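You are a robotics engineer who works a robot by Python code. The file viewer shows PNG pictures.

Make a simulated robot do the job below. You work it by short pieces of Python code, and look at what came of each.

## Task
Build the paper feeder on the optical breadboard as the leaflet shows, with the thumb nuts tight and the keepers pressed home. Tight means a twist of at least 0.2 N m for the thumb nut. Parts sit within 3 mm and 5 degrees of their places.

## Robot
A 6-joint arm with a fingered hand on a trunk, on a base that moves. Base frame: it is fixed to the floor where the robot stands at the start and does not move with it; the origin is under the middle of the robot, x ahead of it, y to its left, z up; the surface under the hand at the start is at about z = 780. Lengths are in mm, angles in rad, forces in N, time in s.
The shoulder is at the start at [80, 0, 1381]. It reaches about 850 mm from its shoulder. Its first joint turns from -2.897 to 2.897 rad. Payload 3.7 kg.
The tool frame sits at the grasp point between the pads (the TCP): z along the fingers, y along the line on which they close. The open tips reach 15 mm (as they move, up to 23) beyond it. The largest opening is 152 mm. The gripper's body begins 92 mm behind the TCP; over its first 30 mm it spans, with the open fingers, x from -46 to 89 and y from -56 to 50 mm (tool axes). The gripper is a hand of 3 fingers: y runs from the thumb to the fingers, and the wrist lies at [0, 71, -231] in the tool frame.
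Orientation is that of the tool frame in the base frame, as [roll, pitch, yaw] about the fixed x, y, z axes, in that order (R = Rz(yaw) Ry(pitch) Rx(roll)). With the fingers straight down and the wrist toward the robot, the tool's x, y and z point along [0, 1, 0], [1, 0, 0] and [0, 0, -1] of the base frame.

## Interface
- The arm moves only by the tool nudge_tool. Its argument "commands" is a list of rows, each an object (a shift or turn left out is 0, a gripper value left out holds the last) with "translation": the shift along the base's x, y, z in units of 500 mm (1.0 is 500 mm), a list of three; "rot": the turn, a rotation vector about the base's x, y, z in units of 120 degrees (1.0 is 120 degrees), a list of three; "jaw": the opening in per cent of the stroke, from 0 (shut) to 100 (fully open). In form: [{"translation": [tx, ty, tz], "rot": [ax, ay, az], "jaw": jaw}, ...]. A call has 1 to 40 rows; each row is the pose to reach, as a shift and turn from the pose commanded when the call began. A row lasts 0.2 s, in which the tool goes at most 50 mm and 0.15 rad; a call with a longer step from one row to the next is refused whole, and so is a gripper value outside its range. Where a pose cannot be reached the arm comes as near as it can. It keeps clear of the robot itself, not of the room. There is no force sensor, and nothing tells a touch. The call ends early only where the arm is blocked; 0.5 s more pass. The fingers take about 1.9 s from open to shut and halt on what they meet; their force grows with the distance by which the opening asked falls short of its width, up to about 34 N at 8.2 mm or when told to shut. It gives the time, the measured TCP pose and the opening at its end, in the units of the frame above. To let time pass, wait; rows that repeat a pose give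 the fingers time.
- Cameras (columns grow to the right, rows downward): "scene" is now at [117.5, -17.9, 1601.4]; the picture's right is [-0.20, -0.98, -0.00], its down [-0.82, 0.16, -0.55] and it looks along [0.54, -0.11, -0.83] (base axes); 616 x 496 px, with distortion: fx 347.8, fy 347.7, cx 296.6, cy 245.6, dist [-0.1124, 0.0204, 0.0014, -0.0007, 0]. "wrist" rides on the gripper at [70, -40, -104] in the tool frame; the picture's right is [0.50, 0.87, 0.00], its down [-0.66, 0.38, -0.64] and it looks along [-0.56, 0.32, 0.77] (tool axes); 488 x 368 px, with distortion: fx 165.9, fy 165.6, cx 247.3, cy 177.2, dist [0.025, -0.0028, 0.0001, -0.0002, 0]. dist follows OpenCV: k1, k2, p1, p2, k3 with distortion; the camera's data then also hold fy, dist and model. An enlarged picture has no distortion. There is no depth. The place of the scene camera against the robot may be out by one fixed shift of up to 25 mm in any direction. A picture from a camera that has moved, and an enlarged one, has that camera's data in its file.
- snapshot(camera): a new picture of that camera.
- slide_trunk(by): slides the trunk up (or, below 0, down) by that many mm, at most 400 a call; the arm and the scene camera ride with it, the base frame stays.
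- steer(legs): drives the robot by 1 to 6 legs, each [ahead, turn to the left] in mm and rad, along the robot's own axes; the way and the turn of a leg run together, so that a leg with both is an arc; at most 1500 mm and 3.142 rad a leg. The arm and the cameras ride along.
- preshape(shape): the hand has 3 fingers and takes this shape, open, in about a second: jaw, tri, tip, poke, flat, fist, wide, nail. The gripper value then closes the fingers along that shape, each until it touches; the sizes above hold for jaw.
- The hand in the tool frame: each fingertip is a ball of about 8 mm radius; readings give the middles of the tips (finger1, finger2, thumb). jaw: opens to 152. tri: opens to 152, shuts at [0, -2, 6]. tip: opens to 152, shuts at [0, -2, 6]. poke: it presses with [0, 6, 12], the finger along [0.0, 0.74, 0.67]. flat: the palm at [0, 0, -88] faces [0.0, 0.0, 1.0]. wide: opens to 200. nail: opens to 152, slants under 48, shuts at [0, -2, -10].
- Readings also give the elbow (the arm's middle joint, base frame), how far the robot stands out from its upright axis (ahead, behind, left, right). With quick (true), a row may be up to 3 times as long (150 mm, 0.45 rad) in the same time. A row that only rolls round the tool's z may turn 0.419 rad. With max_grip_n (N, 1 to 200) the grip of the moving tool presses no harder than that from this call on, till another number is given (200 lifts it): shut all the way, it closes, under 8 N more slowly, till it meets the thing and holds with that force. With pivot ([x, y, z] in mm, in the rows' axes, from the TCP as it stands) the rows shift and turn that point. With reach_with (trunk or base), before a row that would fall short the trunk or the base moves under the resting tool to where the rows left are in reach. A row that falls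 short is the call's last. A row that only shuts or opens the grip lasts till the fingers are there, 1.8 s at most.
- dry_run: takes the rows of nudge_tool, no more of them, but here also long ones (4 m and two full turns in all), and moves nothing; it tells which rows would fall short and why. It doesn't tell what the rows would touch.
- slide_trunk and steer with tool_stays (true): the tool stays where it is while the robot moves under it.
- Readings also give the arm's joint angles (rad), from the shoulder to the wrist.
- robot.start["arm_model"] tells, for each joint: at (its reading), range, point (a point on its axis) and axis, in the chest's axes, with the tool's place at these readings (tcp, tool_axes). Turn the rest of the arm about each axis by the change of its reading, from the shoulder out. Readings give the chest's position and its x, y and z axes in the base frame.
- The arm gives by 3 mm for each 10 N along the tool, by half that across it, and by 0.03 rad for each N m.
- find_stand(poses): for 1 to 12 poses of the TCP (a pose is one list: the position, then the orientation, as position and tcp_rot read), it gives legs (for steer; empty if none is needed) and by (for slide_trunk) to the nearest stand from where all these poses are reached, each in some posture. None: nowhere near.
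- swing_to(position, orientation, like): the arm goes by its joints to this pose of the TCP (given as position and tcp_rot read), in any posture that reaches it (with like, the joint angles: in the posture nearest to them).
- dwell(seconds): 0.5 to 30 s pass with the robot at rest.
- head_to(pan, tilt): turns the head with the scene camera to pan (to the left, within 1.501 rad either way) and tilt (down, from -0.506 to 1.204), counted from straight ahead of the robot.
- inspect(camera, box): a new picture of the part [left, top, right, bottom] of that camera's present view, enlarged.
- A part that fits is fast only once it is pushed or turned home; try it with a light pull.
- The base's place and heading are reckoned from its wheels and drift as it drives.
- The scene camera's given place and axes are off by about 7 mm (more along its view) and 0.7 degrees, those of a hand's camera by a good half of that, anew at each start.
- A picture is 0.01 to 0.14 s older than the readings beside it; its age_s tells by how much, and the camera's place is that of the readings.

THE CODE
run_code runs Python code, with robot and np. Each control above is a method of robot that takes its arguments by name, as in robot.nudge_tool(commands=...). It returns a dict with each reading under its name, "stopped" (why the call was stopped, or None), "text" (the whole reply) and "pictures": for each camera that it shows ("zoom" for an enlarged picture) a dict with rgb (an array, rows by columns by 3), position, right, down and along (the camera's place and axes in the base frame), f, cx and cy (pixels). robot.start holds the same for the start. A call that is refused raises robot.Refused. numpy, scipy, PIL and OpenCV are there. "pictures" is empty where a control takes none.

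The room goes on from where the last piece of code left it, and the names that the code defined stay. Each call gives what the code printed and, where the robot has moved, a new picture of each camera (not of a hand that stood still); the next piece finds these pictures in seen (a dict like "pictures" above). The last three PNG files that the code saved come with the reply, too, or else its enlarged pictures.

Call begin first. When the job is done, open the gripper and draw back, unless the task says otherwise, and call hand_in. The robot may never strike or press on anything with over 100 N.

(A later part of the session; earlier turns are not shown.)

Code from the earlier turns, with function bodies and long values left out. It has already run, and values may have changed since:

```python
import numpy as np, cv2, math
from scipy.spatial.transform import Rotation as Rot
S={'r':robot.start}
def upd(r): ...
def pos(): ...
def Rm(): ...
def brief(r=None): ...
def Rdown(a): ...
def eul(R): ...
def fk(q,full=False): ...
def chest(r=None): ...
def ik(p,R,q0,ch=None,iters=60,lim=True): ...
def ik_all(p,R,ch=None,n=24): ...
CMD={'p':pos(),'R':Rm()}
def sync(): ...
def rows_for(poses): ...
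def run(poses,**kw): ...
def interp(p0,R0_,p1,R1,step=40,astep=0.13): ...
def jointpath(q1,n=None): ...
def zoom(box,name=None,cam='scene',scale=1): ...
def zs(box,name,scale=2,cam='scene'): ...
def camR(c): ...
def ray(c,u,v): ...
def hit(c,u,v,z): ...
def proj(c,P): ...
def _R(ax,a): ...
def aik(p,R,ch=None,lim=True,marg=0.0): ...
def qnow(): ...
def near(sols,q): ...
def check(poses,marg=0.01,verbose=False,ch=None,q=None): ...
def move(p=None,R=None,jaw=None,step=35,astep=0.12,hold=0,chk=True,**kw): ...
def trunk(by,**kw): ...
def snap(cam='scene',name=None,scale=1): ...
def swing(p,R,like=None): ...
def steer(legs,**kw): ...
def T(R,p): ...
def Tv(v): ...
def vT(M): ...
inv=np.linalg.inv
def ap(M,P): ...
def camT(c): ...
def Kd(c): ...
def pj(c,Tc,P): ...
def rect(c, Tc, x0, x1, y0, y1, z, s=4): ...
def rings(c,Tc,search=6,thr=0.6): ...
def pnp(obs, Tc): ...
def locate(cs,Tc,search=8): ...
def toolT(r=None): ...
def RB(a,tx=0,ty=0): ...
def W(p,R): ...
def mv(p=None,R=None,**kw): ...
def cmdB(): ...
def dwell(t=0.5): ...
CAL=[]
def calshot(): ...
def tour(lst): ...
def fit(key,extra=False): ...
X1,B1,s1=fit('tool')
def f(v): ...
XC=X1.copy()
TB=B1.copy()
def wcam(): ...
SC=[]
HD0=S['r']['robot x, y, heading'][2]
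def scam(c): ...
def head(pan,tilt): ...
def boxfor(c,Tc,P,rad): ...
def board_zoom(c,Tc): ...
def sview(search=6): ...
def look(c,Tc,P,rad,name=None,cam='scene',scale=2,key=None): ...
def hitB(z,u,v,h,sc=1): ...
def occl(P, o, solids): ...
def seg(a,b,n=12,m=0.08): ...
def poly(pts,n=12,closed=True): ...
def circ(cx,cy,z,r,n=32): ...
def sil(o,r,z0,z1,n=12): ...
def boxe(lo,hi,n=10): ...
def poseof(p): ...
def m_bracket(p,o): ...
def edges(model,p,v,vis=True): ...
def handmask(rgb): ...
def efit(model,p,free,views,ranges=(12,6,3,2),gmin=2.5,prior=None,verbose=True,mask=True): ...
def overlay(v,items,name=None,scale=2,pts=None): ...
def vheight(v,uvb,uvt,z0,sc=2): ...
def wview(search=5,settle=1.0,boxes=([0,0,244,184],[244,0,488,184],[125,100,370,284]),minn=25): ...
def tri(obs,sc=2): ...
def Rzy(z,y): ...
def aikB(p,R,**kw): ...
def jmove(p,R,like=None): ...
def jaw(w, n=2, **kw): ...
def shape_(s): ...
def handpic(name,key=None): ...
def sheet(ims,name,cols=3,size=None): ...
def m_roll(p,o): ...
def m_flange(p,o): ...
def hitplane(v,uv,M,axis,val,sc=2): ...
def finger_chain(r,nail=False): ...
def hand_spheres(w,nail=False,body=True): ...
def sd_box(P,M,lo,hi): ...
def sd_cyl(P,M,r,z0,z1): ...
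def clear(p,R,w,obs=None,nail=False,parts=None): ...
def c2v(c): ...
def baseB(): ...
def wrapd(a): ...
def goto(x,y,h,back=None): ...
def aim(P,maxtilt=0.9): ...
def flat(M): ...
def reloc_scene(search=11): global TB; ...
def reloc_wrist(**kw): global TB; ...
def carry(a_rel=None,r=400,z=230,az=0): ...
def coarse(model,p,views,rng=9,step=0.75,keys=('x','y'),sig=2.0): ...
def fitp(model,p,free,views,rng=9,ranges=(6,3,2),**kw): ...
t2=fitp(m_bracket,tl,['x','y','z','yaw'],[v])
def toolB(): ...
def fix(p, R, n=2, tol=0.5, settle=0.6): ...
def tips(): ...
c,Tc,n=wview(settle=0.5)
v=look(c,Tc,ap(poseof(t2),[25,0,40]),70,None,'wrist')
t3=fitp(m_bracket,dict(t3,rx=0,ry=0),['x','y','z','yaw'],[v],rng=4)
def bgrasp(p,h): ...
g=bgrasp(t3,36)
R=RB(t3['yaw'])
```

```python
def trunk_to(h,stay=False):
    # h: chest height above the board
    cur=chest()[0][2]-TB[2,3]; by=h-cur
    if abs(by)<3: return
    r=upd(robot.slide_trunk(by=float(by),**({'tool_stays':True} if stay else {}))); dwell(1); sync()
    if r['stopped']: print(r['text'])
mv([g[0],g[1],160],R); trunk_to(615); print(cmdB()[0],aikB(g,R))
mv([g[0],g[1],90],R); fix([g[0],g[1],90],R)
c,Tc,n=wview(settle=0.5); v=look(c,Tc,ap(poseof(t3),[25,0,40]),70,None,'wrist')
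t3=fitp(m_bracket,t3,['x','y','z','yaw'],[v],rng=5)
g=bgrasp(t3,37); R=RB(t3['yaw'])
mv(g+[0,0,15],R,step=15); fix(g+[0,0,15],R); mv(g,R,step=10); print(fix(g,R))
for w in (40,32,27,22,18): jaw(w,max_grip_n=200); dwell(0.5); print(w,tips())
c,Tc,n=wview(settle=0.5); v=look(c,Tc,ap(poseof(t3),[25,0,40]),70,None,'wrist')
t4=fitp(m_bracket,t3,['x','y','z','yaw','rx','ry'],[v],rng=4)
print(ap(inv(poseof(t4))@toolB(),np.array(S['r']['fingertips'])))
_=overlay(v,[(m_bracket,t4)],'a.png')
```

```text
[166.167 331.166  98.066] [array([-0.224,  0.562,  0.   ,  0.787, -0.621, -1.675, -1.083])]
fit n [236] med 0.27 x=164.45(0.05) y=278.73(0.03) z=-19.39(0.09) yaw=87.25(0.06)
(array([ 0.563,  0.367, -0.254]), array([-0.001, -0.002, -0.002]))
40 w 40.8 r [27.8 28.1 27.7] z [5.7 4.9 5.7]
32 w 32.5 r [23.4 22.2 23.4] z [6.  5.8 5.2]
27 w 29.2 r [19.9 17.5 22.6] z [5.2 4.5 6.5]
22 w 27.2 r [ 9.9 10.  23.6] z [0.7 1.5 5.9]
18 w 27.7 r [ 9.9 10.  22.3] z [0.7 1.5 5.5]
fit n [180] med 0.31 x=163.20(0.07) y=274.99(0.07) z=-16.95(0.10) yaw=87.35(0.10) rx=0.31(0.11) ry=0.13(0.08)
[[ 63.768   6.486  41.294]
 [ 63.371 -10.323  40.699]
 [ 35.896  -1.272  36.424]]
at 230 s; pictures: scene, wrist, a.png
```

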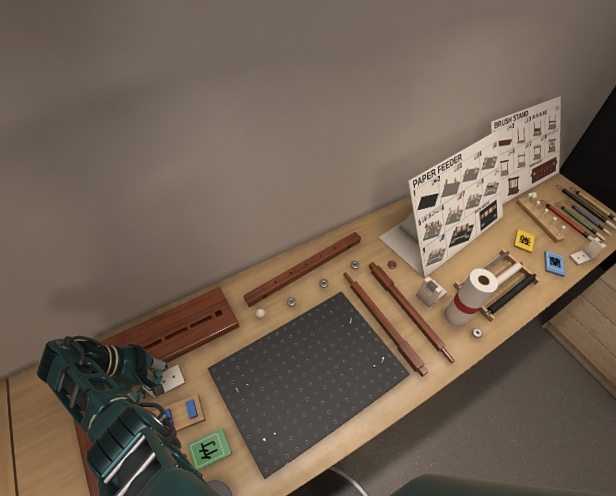

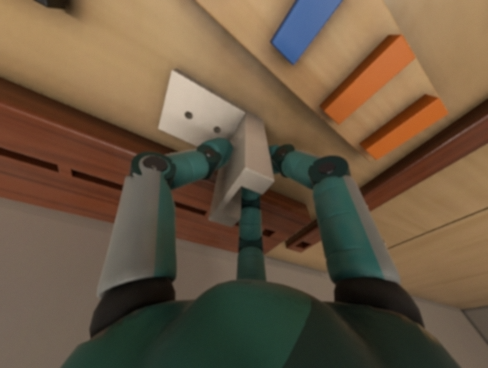

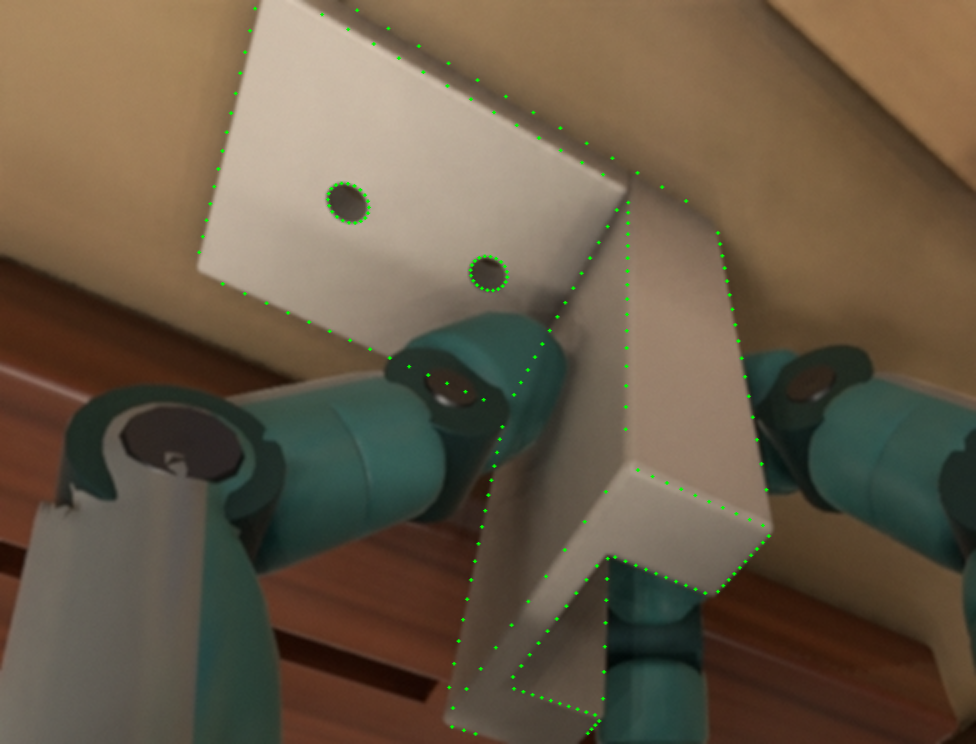

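```python
def inhand(model,p,free=('x','y','z','yaw','rx','ry')):
    # p in board frame -> pose in the tool frame
    return inv(toolB())@poseof(p)
def p_from(p,M):
    q=dict(p); q.pop('M',None); e=Rot.from_matrix(M[:3,:3]).as_euler('xyz',degrees=True); q.update(x=M[0,3],y=M[1,3],z=M[2,3],rx=e[0],ry=e[1],yaw=e[2]); return q
F6=['x','y','z','yaw','rx','ry']
def track(model,p,Hm,ctr,rad,rng=3,name='a.png',settle=0.8,extra=None,free=F6,verbose=True):
    c,Tc,n=wview(settle=settle); tool=Tc@inv(XC); q=p_from(p,tool@Hm)
    v=look(c,Tc,ap(poseof(q),ctr),rad,None,'wrist')
    q=fitp(model,q,list(free),[v]+(extra or []),rng=rng,verbose=verbose)
    if name: overlay(v,[(model,q)],name)
    return q,inv(tool)@poseof(q),tool,n,v
Hm=inhand(m_bracket,t4); print(vT(Hm))
p,R=cmdB(); mv(p+[0,0,15],R,step=5); print(tips())
q,Hm,tool,n,v=track(m_bracket,t4,Hm,[25,0,35],70); print(vT(Hm),tips())
mv(p+[-20,-10,110],R,step=20)
q,Hm,tool,n,v=track(m_bracket,t4,Hm,[25,0,35],70); print(vT(Hm),tips())
```

```text
[  2.217 -58.412  41.691  -2.212  -2.212   0.007]
w 29.0 r [ 9.9 10.  22.3] z [0.7 1.5 5.5]
fit n [182] med 0.39 x=163.25(0.07) y=273.64(0.05) z=-2.24(0.11) yaw=86.80(0.11) rx=0.02(0.12) ry=0.79(0.10)
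[  2.047 -58.639  41.086  -2.2    -2.218  -0.011] w 28.6 r [ 9.9 10.  22.3] z [0.7 1.5 5.5]
check fail at 3 of 5 [868. 193. 913.] s None prev [-0.219  0.456  0.     1.252 -0.678 -1.959 -1.311] all [array([-0.218,  0.444,  0.   ,  1.344, -0.701, -2.02 , -1.368]), array([-0.218,  0.444,  0.   ,  1.344,  2.441,  2.02 ,  1.774]), array([-0.218,  1.392,  0.   , -0.874, -0.754, -1.014, -0.556]), array([-0.218,  1.392,  0.   , -0.874,  2.388,  1.014,  2.586])]
Traceback (most recent call last):
  File "code44", line 17, in <module>
    mv(p+[-20,-10,110],R,step=20)
    ~~^^^^^^^^^^^^^^^^^^^^^^^^^^^
  File "code18", line 9, in mv
    return move(None if p is None else ap(TB,p),None if R is None else TB[:3,:3]@R,**kw)
  File "code11", line 19, in move
    if chk and not check(ps): raise RuntimeError('unreachable')
                              ^^^^^^^^^^^^^^^^^^^^^^^^^^^^^^^^^
RuntimeError: unreachable
at 232 s; pictures: scene, wrist, a.png
```

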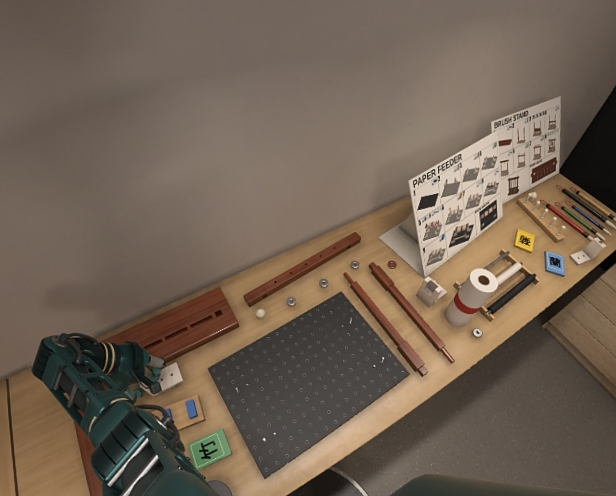

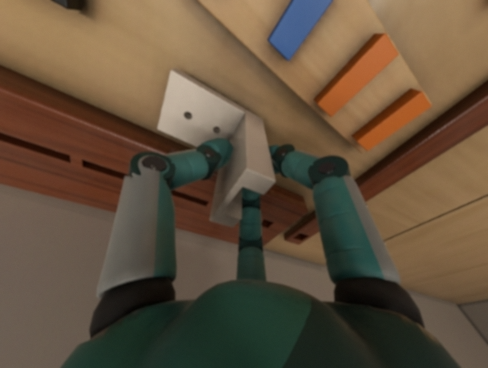

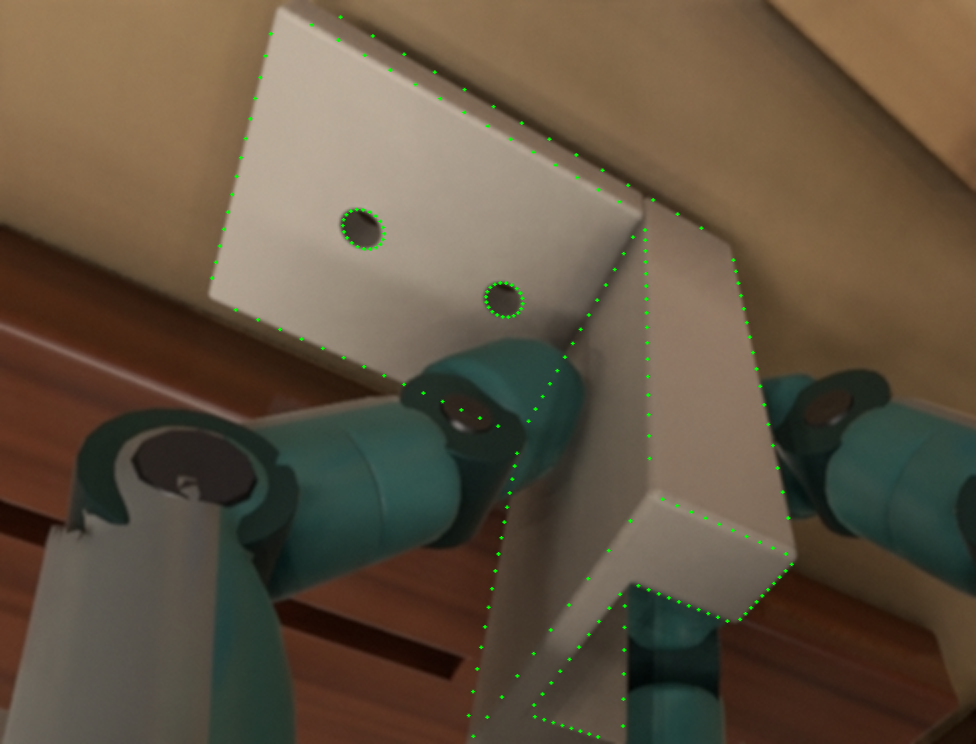

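```python
trunk_to(675)
def tool_for(Hm,target): 
    M=target@inv(Hm); return M[:3,3],M[:3,:3]
def PT_(x,y,z,yaw): return T(Rot.from_euler('z',yaw,degrees=True).as_matrix(),[x,y,z])
p,R=tool_for(Hm,PT_(50,-162.5,0,90)); print(p,aikB(p,R))
p0,R0c=cmdB()
mv([p0[0]-30,p0[1]-20,140],R0c,step=25)
mv([p[0],p[1],140],R,step=30)
mv(p+[0,0,45],R,step=20)
c,Tc,n=reloc_wrist()
q,Hm,tool,n,v=track(m_bracket,t4,Hm,[25,0,30],75); print(n,vT(Hm),tips())
aim([50,-140,60]); c,Tc,n=sview(); vs=look(c,Tc,ap(poseof(q),[25,0,30]),80,None); print(n)
q2=efit(m_bracket,q,F6+['W','a','u1','u2','t','H','sw','sd','r0','r1'],[v,vs],ranges=(4,2,1.5))
overlay(v,[(m_bracket,q2)],'a.png'); _=overlay(vs,[(m_bracket,q2)],'b.png')
```

```text
[  51.249 -104.57    42.111] [array([ 0.89 ,  0.364,  0.   ,  0.98 , -0.615, -0.947, -2.025]), array([0.89 , 0.364, 0.   , 0.98 , 2.526, 0.947, 1.117])]
reloc wrist 94 [ 0.329 -4.7   -0.185] 0.001
fit n [185] med 0.32 x=50.28(0.06) y=-158.06(0.05) z=45.72(0.12) yaw=89.69(0.10) rx=-0.38(0.07) ry=0.16(0.10)
94 [  1.564 -58.796  41.133  -2.206  -2.219  -0.027] w 28.8 r [ 9.9 10.  22.3] z [0.7 1.5 5.5]
82
fit n [180, 84] med 0.21 x=50.91(0.16) y=-158.29(0.07) z=41.85(0.44) yaw=89.89(0.07) rx=-0.99(0.11) ry=-0.45(0.11) W=49.54(0.12) a=19.60(0.09) u1=39.84(0.14) u2=57.75(0.14) t=13.10(0.28) H=87.12(0.47) sw=26.52(0.42) sd=13.73(0.10) r0=3.18(0.05) r1=3.07(0.07)
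at 243 s; pictures: scene, wrist, a.png, b.png
```

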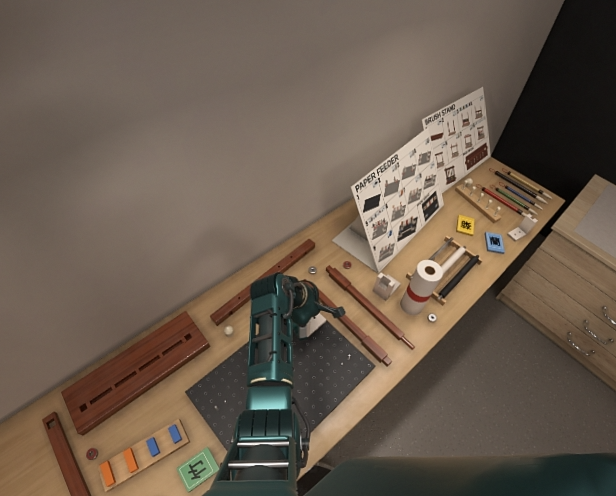

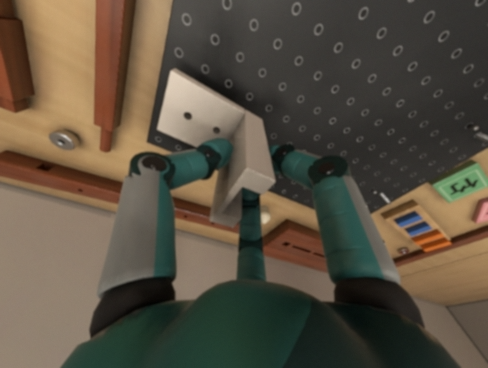

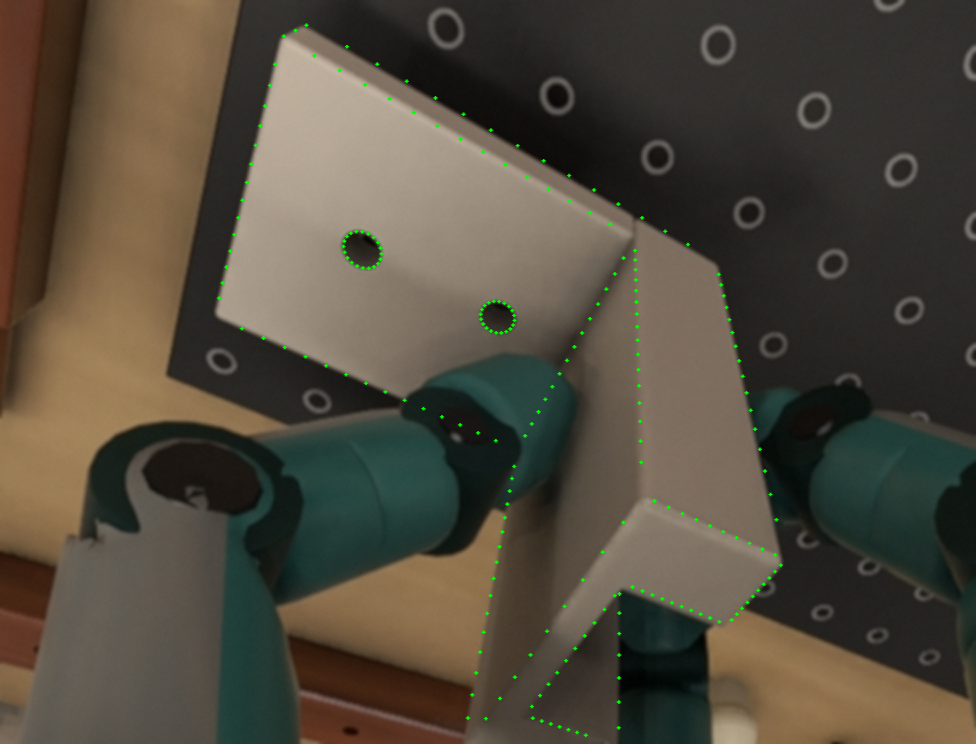

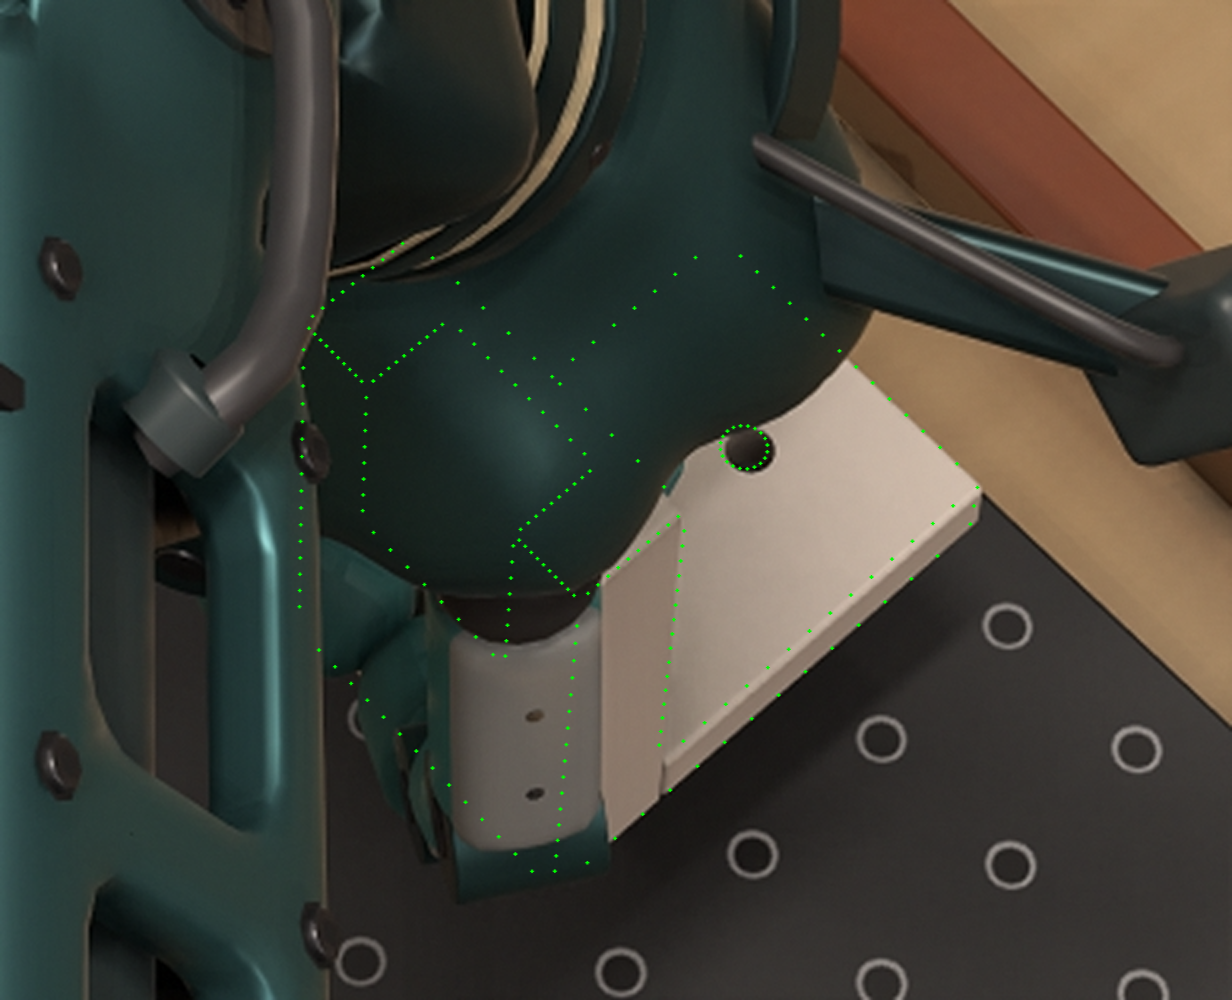

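```python
c,Tc,n=sview(); vs=look(c,Tc,[-75,-150,10],30,'a.png'); print(n)
print(vheight(vs,(pj(vs,vs['T'],[-75,-162.5,0])[0]+.5)*2-.5,(700,400),0))
pts=[[-75,-162.5,h] for h in (0,10,20,25,30)]+[[-75,-137.5,h] for h in (0,5,10,15)]
overlay(vs,[],'a.png',2,pts=pts)
c,Tc,n=wview(settle=0); vw=look(c,Tc,[50,150,10],30,None,'wrist')
pts=[[50,162.5,h] for h in (0,10,20,25,30)]+[[50,137.5,h] for h in (0,5,10,15)]
_=overlay(vw,[],'b.png',2,pts=pts)
```

```text
82
(array([ -75. , -162.5,    0. ]), np.float64(13.212191763127395))
at 243 s; pictures: a.png, b.png
```

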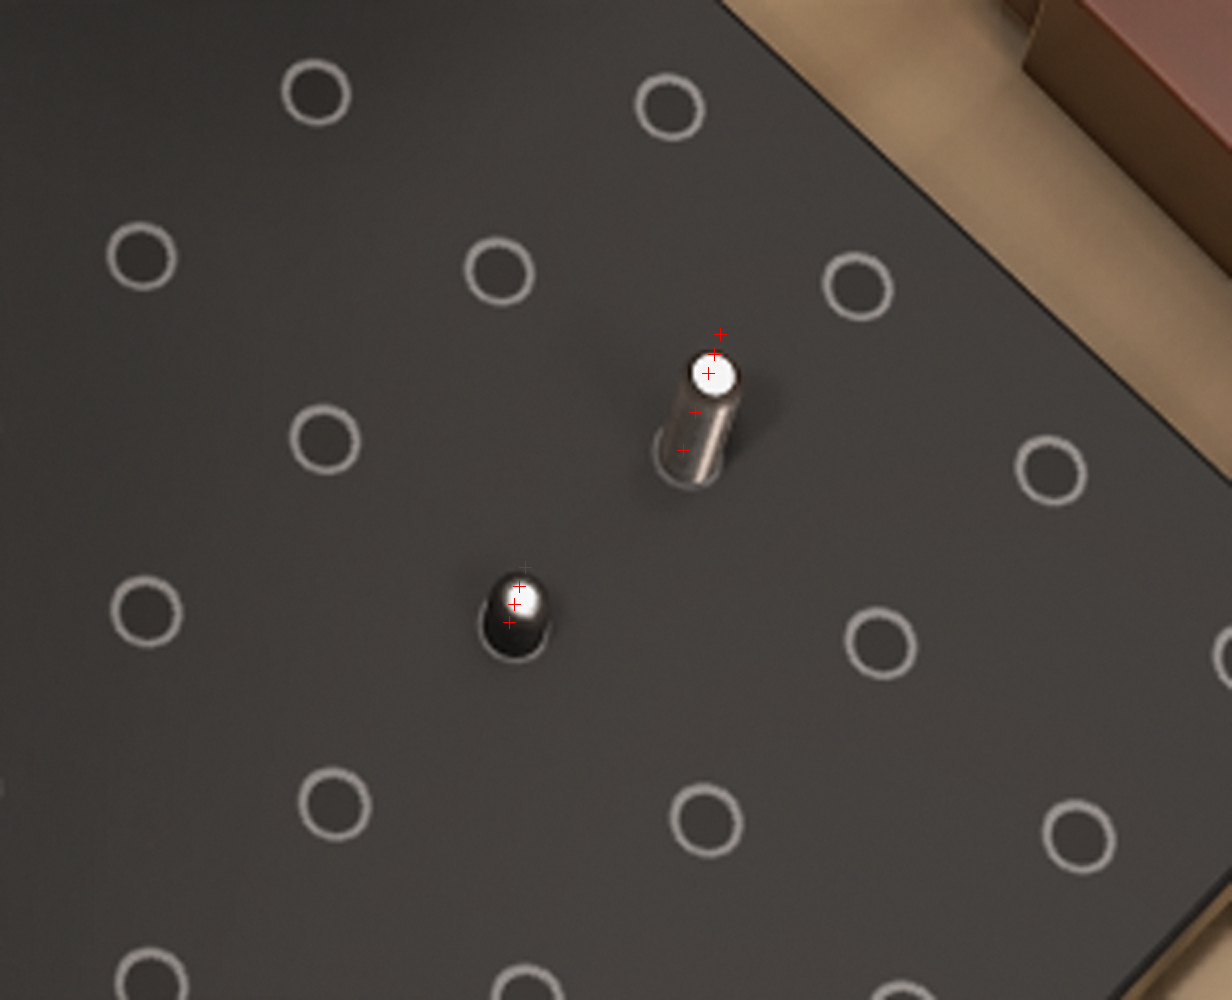

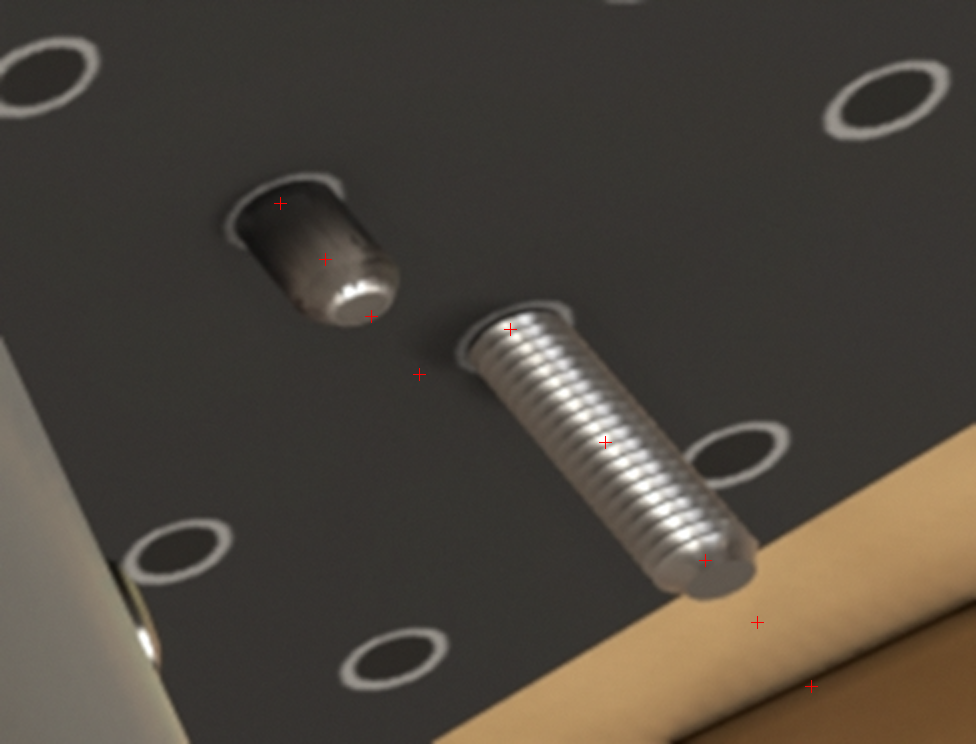

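```python
c,Tc,n=sview()
P=np.array([-50,-87.5,0.])
for rad in (300,150,100,60,30):
    z=look(c,Tc,P,rad,None); Pp,uv=rings(z,Tc,3); sel=np.linalg.norm(Pp-P,axis=1)<30
    d=(uv-pj(z,Tc,Pp))[sel]; k=z['f']/c['f']; print('scene',round(k,2),sel.sum(),'zoom px',d.mean(0),'native',d.mean(0)/k)
c,Tc,n=wview(settle=0); P=np.array([-25,-62.5,0.])
Pp,uv=rings(c,Tc,3); print('native',(uv-pj(c,Tc,Pp))[np.linalg.norm(Pp-P,axis=1)<60].mean(0))
for rad in (150,100,60,40):
    z=look(c,Tc,P,rad,None,'wrist'); Pp,uv=rings(z,Tc,3); sel=np.linalg.norm(Pp-P,axis=1)<30
    d=(uv-pj(z,Tc,Pp))[sel]; k=z['f']/c['f']; print('wrist',round(k,2),sel.sum(),'zoom px',d.mean(0),'native',d.mean(0)/k)
```

```text
scene 2.46 5 zoom px [0.095 0.033] native [0.039 0.014]
scene 5.06 5 zoom px [0.484 0.693] native [0.096 0.137]
scene 7.61 5 zoom px [0.822 1.295] native [0.108 0.17 ]
scene 12.82 5 zoom px [2.126 2.697] native [0.166 0.21 ]
scene 13.09 5 zoom px [2.12  2.897] native [0.162 0.221]
native [-0.249 -0.087]
wrist 1.61 5 zoom px [-0.043 -0.107] native [-0.027 -0.067]
wrist 2.41 5 zoom px [0.011 0.069] native [0.005 0.029]
wrist 3.83 5 zoom px [0.379 0.428] native [0.099 0.112]
wrist 5.81 5 zoom px [0.685 1.235] native [0.118 0.213]
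at 243 s; pictures: 473_zoom.png, 474_zoom.png, 475_zoom.png
```

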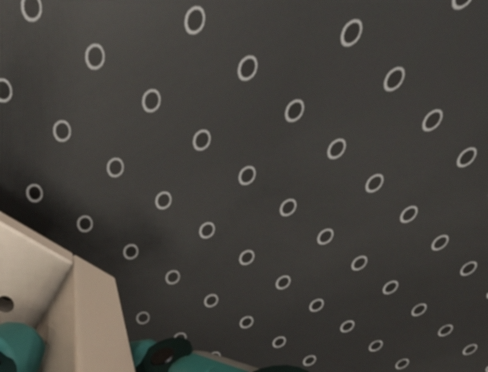

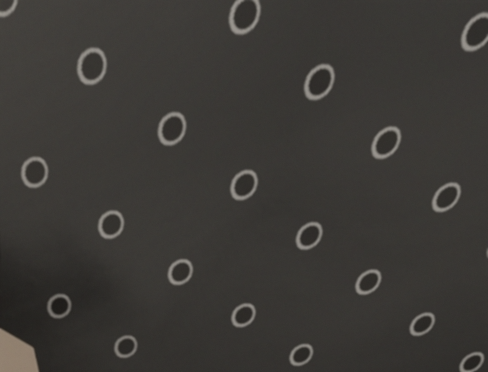

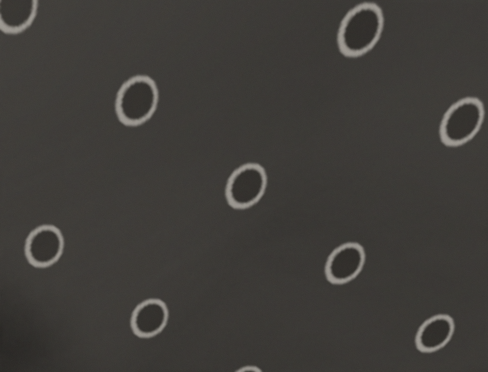

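```python
def Kd(c):
    K=np.array([[c['f'],0,c['cx']-0.37],[0,c.get('fy',c['f']),c['cy']-0.62],[0,0,1.]])
    d=np.array(c['dist'],float) if c.get('dist') is not None else np.zeros(5)
    return K,d
for k in CAL: k['Tc'],e=pnp(k['obs'],k['Tc'])
TBs=TB.copy(); TB=B1.copy(); X1,B1n,s1=fit('tool'); TB=TBs; XC=X1.copy()
SC2=[]
for nom,Tc_,zz,obs in SC:
    T2,e=pnp(obs,Tc_); SC2.append((nom,B1n@T2,0.0)); print(vT(inv(nom)@B1n@T2),(B1n@T2)[:3,3]-nom[:3,3])
c,Tc,n=reloc_wrist(settle=0.5)
c,Ts,n=sview(); SC2.append((camT(c),TB@Ts,S['r']['robot x, y, heading'][2]-HD0)); print(vT(inv(camT(c))@TB@Ts),(TB@Ts)[:3,3]-c['position'])
for t_,H_ in ((8,81),(10,83)):
    TALL=dict(W=49.6,a=19.7,u1=39.2,u2=56.8,t=t_,H=H_,sw=26.6,sd=13.7,sh=37,r0=3.25,r1=3.15)
    q,Hm2,tool,n,v=track(m_bracket,TALL,Hm@T(np.eye(3),[0,0,10-t_]),[25,0,30],75,settle=0,name='a.png' if t_==8 else 'b.png'); print(vT(Hm2))
```

```text
tool X [  69.044  -42.401 -105.452   -0.642   -0.367    1.01 ] dX [-2.097  0.55  -0.862 -0.007  0.     0.008] B [ 679.852 -115.324  798.504    0.       0.      -0.134] []
rms [0.389 0.682 0.582 0.291 0.281 0.308]
[-6.995  6.99  23.126  0.004 -0.002 -0.004] [  9.836   5.589 -22.464]
[-7.798  9.297 20.46   0.003 -0.001 -0.005] [  9.598   3.273 -21.518]
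[-5.547  6.53  23.575  0.004 -0.003 -0.004] [ 10.821   7.245 -21.438]
[-7.006  6.341 23.593  0.004 -0.002 -0.004] [  9.498   5.659 -22.884]
reloc wrist 94 [-0.043 -0.042 -0.041] -0.0004
[-6.769 12.159 19.494  0.004 -0.003 -0.005] [  6.867   2.329 -22.827]
fit n [187] med 0.35 x=49.92(0.07) y=-158.27(0.08) z=48.22(0.15) yaw=90.01(0.14) rx=-0.33(0.07) ry=0.03(0.11)
[  1.951 -59.035  38.671  -2.212  -2.214  -0.025]
fit n [184] med 0.26 x=50.15(0.06) y=-158.09(0.05) z=45.90(0.12) yaw=89.73(0.09) rx=-0.46(0.06) ry=0.06(0.09)
[  1.725 -58.899  40.993  -2.208  -2.22   -0.028]
at 244 s; pictures: scene, wrist, a.png, b.png
```

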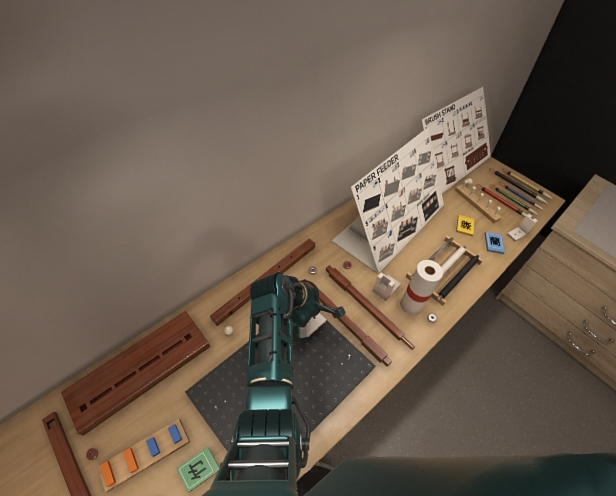

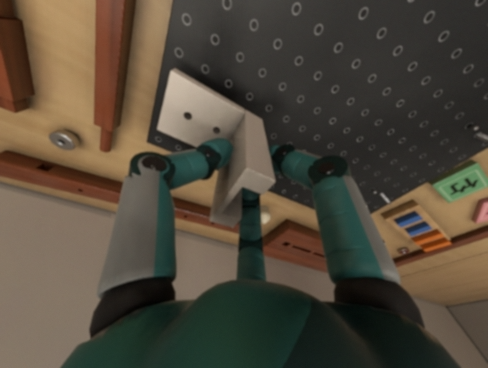

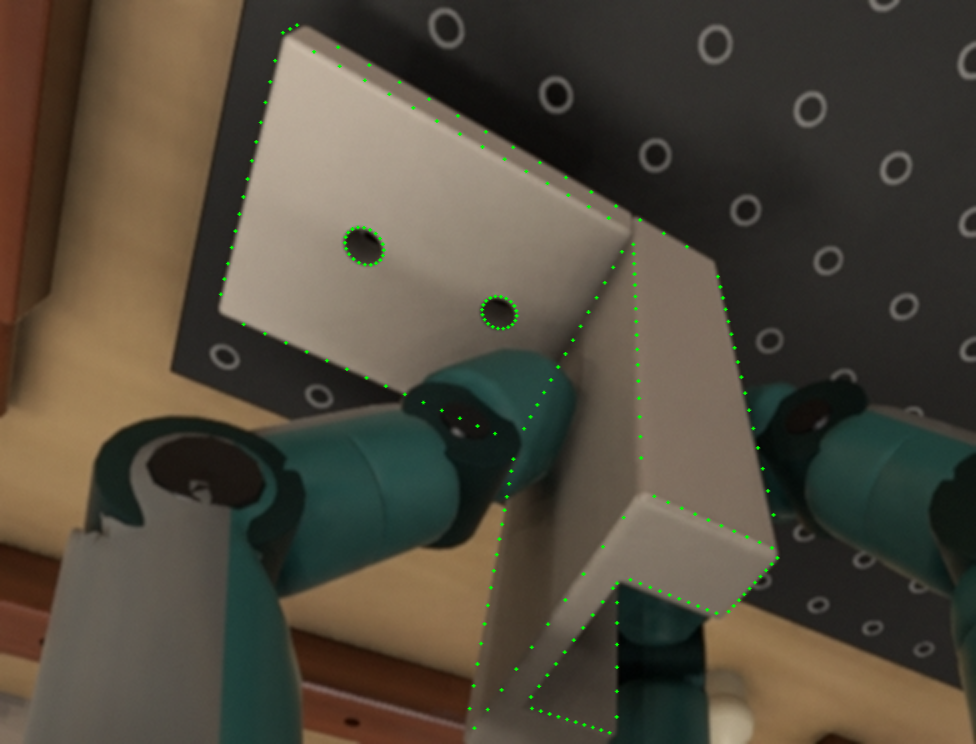

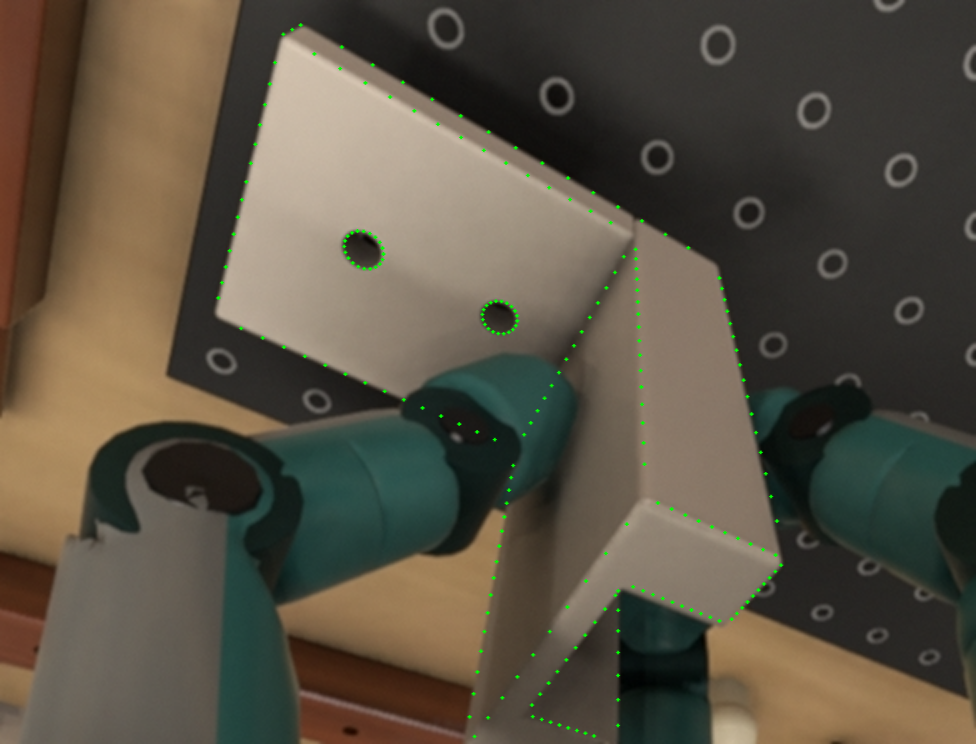

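```python
Hm=Hm2
def truetool(settle=1.0,**kw):
    c,Tc,n=wview(settle=settle,**kw); return Tc@inv(XC),n
def shiftM(D,step=10,**kw):
    # apply the board-frame transform D to the commanded pose
    p,R=cmdB(); M=D@T(R,p); return mv(M[:3,3],M[:3,:3],step=step,**kw)
def err6(M,target): return np.r_[M[:3,3]-target[:3,3],np.degrees(Rot.from_matrix(M[:3,:3]@target[:3,:3].T).as_rotvec())]
def servo(Hm,target,n=4,tol=0.25,atol=0.35,settle=1.0,verbose=True):
    for i in range(n+1):
        tool,k=truetool(settle); M=tool@Hm; e=err6(M,target)
        if verbose: print(' servo',k,np.round(e,2))
        if (np.linalg.norm(e[:2])<tol and abs(e[2])<0.8 and np.abs(e[3:]).max()<atol) or i==n: return M
        shiftM(target@inv(M))
M=servo(Hm,PT_(50,-162.5,24.5,90))
q,Hm2,tool,n,v=track(m_bracket,TALL,Hm,[25,0,30],75,settle=0); print(vT(Hm2))
```

```text
servo 94 [ 0.15  4.42 21.39 -0.06 -0.46 -0.27]
 servo 82 [ 0.11  0.49 -0.69 -0.31 -0.06  0.24]
 servo 83 [-0.2   0.16 -0.6   0.44 -0.03  0.24]
 servo 83 [ 0.07  0.11  0.65 -0.22 -0.06 -0.26]
fit n [182] med 0.26 x=50.00(0.05) y=-162.41(0.05) z=25.26(0.11) yaw=89.71(0.09) rx=-0.06(0.06) ry=0.18(0.09)
[  1.802 -58.91   40.89   -2.208  -2.221  -0.027]
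at 251 s; pictures: scene, wrist, a.png
```

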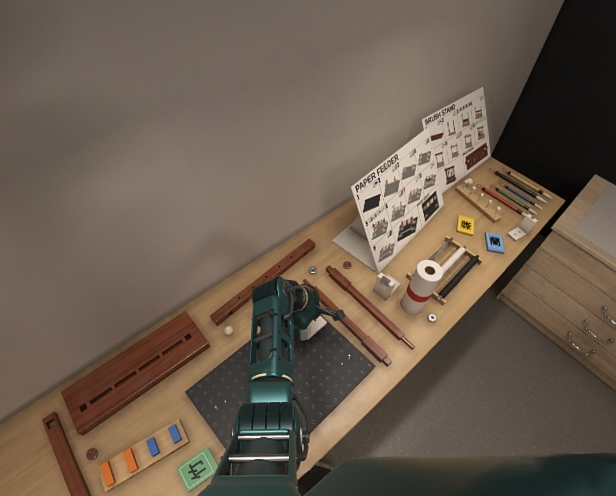

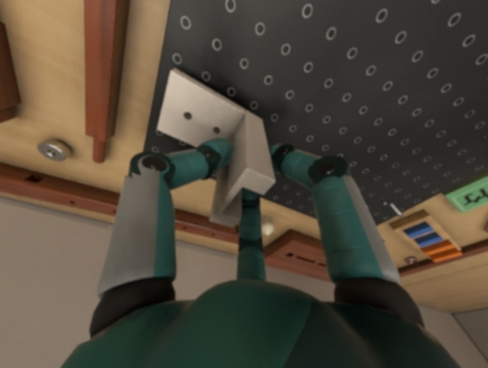

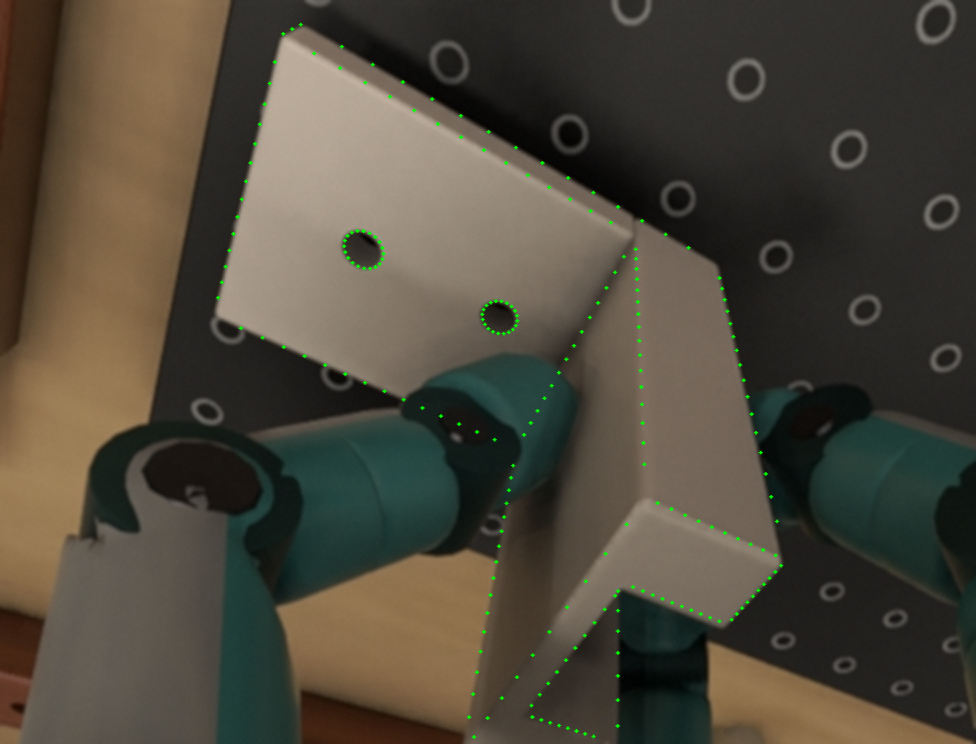

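```python
def dz(d,step=1.5,**kw): return shiftM(T(np.eye(3),[0,0,d]),step=step,**kw)
def dxyz(d,step=1.5,**kw): return shiftM(T(np.eye(3),d),step=step,**kw)
for d in (-4,-3,-4):
    dz(d); q,Hm2,tool,n,v=track(m_bracket,TALL,Hm,[25,0,30],75,settle=0.5); print('   in hand',np.round(err6(Hm2,Hm),2),'tool',np.round(err6(tool@Hm,PT_(50,-162.5,0,90)),2))
    if np.abs(err6(Hm2,Hm)[3:]).max()>1.5: break
```

```text
fit n [181] med 0.29 x=49.93(0.05) y=-162.52(0.05) z=21.20(0.11) yaw=89.70(0.09) rx=-0.05(0.05) ry=0.19(0.09)
   in hand [ 0.08 -0.02 -0.08 -0.03  0.    0.04] tool [ 0.01 -0.01 21.12 -0.22 -0.05 -0.26]
fit n [182] med 0.25 x=49.95(0.05) y=-162.76(0.06) z=18.06(0.11) yaw=89.70(0.09) rx=-0.05(0.05) ry=0.15(0.09)
   in hand [ 0.08 -0.01 -0.1  -0.05 -0.    0.02] tool [ 0.02 -0.25 17.96 -0.21 -0.04 -0.28]
fit n [180] med 0.28 x=49.40(0.06) y=-162.92(0.06) z=13.60(0.11) yaw=89.67(0.09) rx=-0.04(0.06) ry=0.04(0.09)
   in hand [ 0.09  0.04 -0.   -0.15 -0.01  0.05] tool [-0.51 -0.46 13.6  -0.19 -0.04 -0.28]
at 255 s; pictures: scene, wrist, a.png
```

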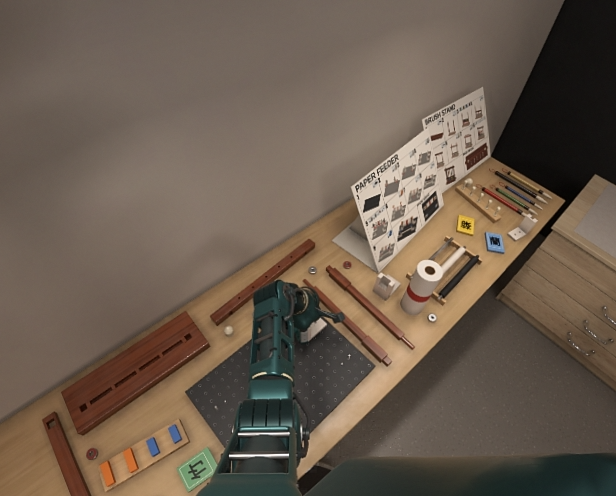

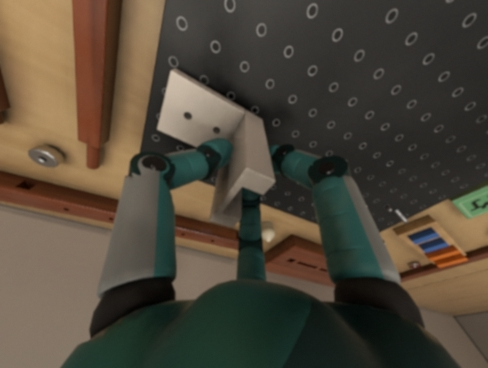

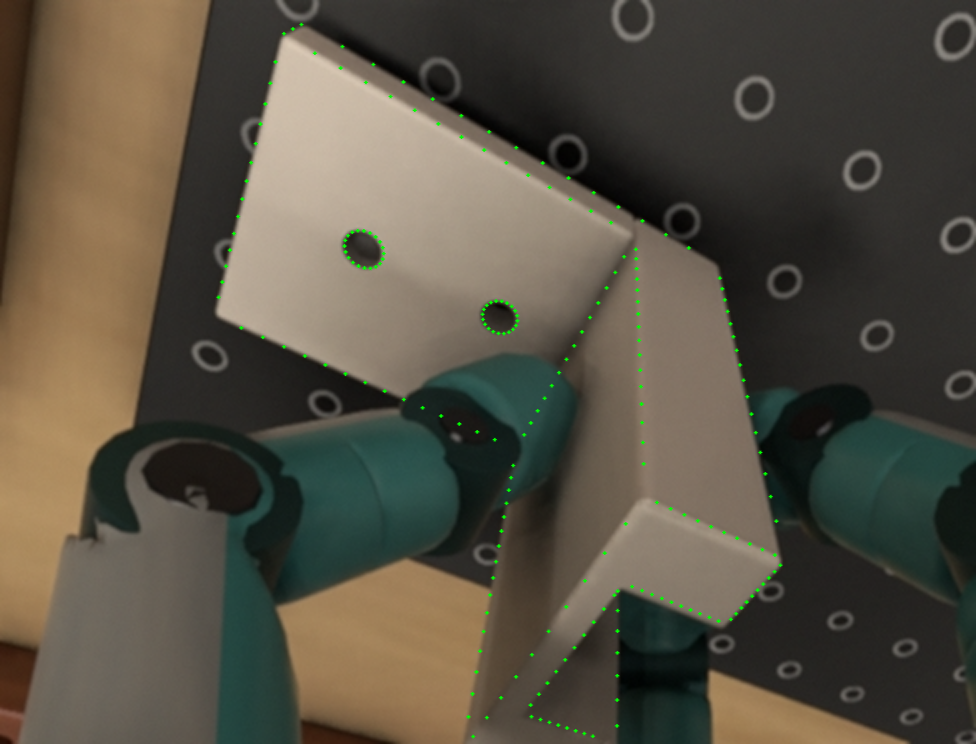

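```python
dxyz([0.3,0.3,0])
for d in (-5,-4,-3,-2.5):
    dz(d); q,Hm2,tool,n,v=track(m_bracket,TALL,Hm,[25,0,30],75,settle=0.5); print('   in hand',np.round(err6(Hm2,Hm),2),'tool',np.round(err6(tool@Hm,PT_(50,-162.5,0,90)),2))
    if np.abs(err6(Hm2,Hm)[3:]).max()>1.5: break
```

```text
fit n [181] med 0.28 x=49.70(0.06) y=-162.05(0.06) z=9.27(0.11) yaw=89.63(0.09) rx=-0.06(0.05) ry=0.19(0.09)
   in hand [ 0.09 -0.04 -0.08 -0.02 -0.02  0.1 ] tool [-0.2   0.49  9.19 -0.22 -0.04 -0.27]
fit n [179] med 0.28 x=49.96(0.06) y=-162.33(0.05) z=5.35(0.10) yaw=89.60(0.09) rx=-0.08(0.05) ry=0.22(0.09)
   in hand [ 0.1  -0.03 -0.07 -0.01 -0.03  0.14] tool [ 0.05  0.21  5.28 -0.23 -0.05 -0.27]
fit n [173] med 0.31 x=50.06(0.07) y=-162.39(0.06) z=2.56(0.11) yaw=89.40(0.09) rx=0.28(0.06) ry=0.27(0.09)
   in hand [ 0.44 -0.07 -0.14  0.03  0.28  0.29] tool [ 0.5   0.18  2.42 -0.23 -0.   -0.31]
fit n [174] med 0.27 x=50.04(0.07) y=-162.64(0.06) z=0.20(0.11) yaw=89.45(0.09) rx=0.16(0.06) ry=0.16(0.09)
   in hand [ 0.37 -0.03 -0.08 -0.05  0.19  0.24] tool [ 0.41 -0.11  0.12 -0.21 -0.03 -0.31]
at 262 s; pictures: scene, wrist, a.png
```

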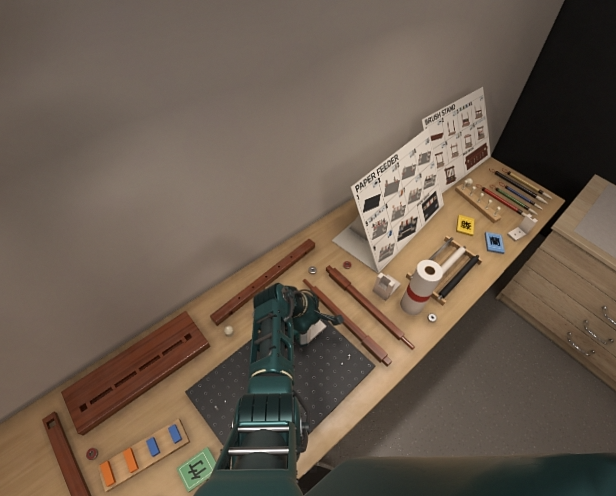

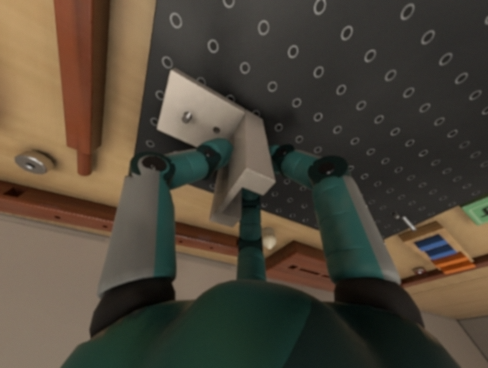

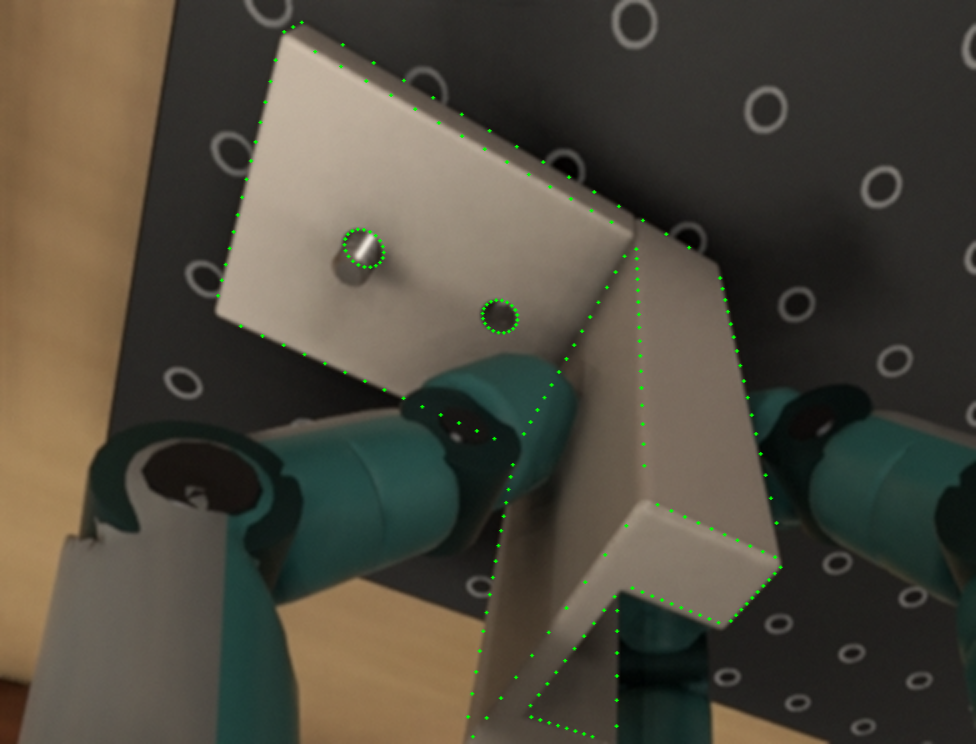

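```python
dz(-1.5); q,Hm2,tool,n,v=track(m_bracket,TALL,Hm,[25,0,30],75,settle=0.5,name=None)
dz(1); jaw(62); print(tips())
dz(75,step=15)
FR=dict(TALL,x=50,y=-162.5,z=0,yaw=90,rx=0,ry=0)
c,Tc,n=wview(); v1_=look(c,Tc,[50,-140,35],70,None,'wrist')
mv([-50,-190,130],RB(80)); c,Tc,n=wview(); v2_=look(c,Tc,[50,-140,35],70,None,'wrist')
mv([-170,-100,160],RB(70)); dwell(1)
c,Tc,n=sview(); v3_=look(c,Tc,[50,-140,35],75,None)
q=efit(m_bracket,FR,['x','y','z','yaw','W','a','u1','u2','t','H','sw','sd','sh'],[v1_,v2_,v3_],ranges=(4,2,1.5))
overlay(v1_,[(m_bracket,q)],'a.png');overlay(v2_,[(m_bracket,q)],'b.png'); _=overlay(v3_,[(m_bracket,q)],'c.png')
```

```text
fit n [177] med 0.3 x=50.05(0.06) y=-162.66(0.06) z=-0.07(0.11) yaw=89.40(0.09) rx=-0.40(0.05) ry=0.19(0.09)
w 62.3 r [39.3 39.2 39.1] z [6.2 6.2 5.7]
fit n [222, 210, 219] med 0.28 x=50.13(0.03) y=-162.86(0.04) z=0.56(0.10) yaw=89.45(0.04) W=49.77(0.05) a=19.47(0.05) u1=39.72(0.05) u2=57.29(0.05) t=9.08(0.12) H=82.03(0.11) sw=26.52(0.06) sd=13.78(0.05) sh=36.79(0.20)
at 273 s; pictures: scene, wrist, a.png, b.png, c.png
```

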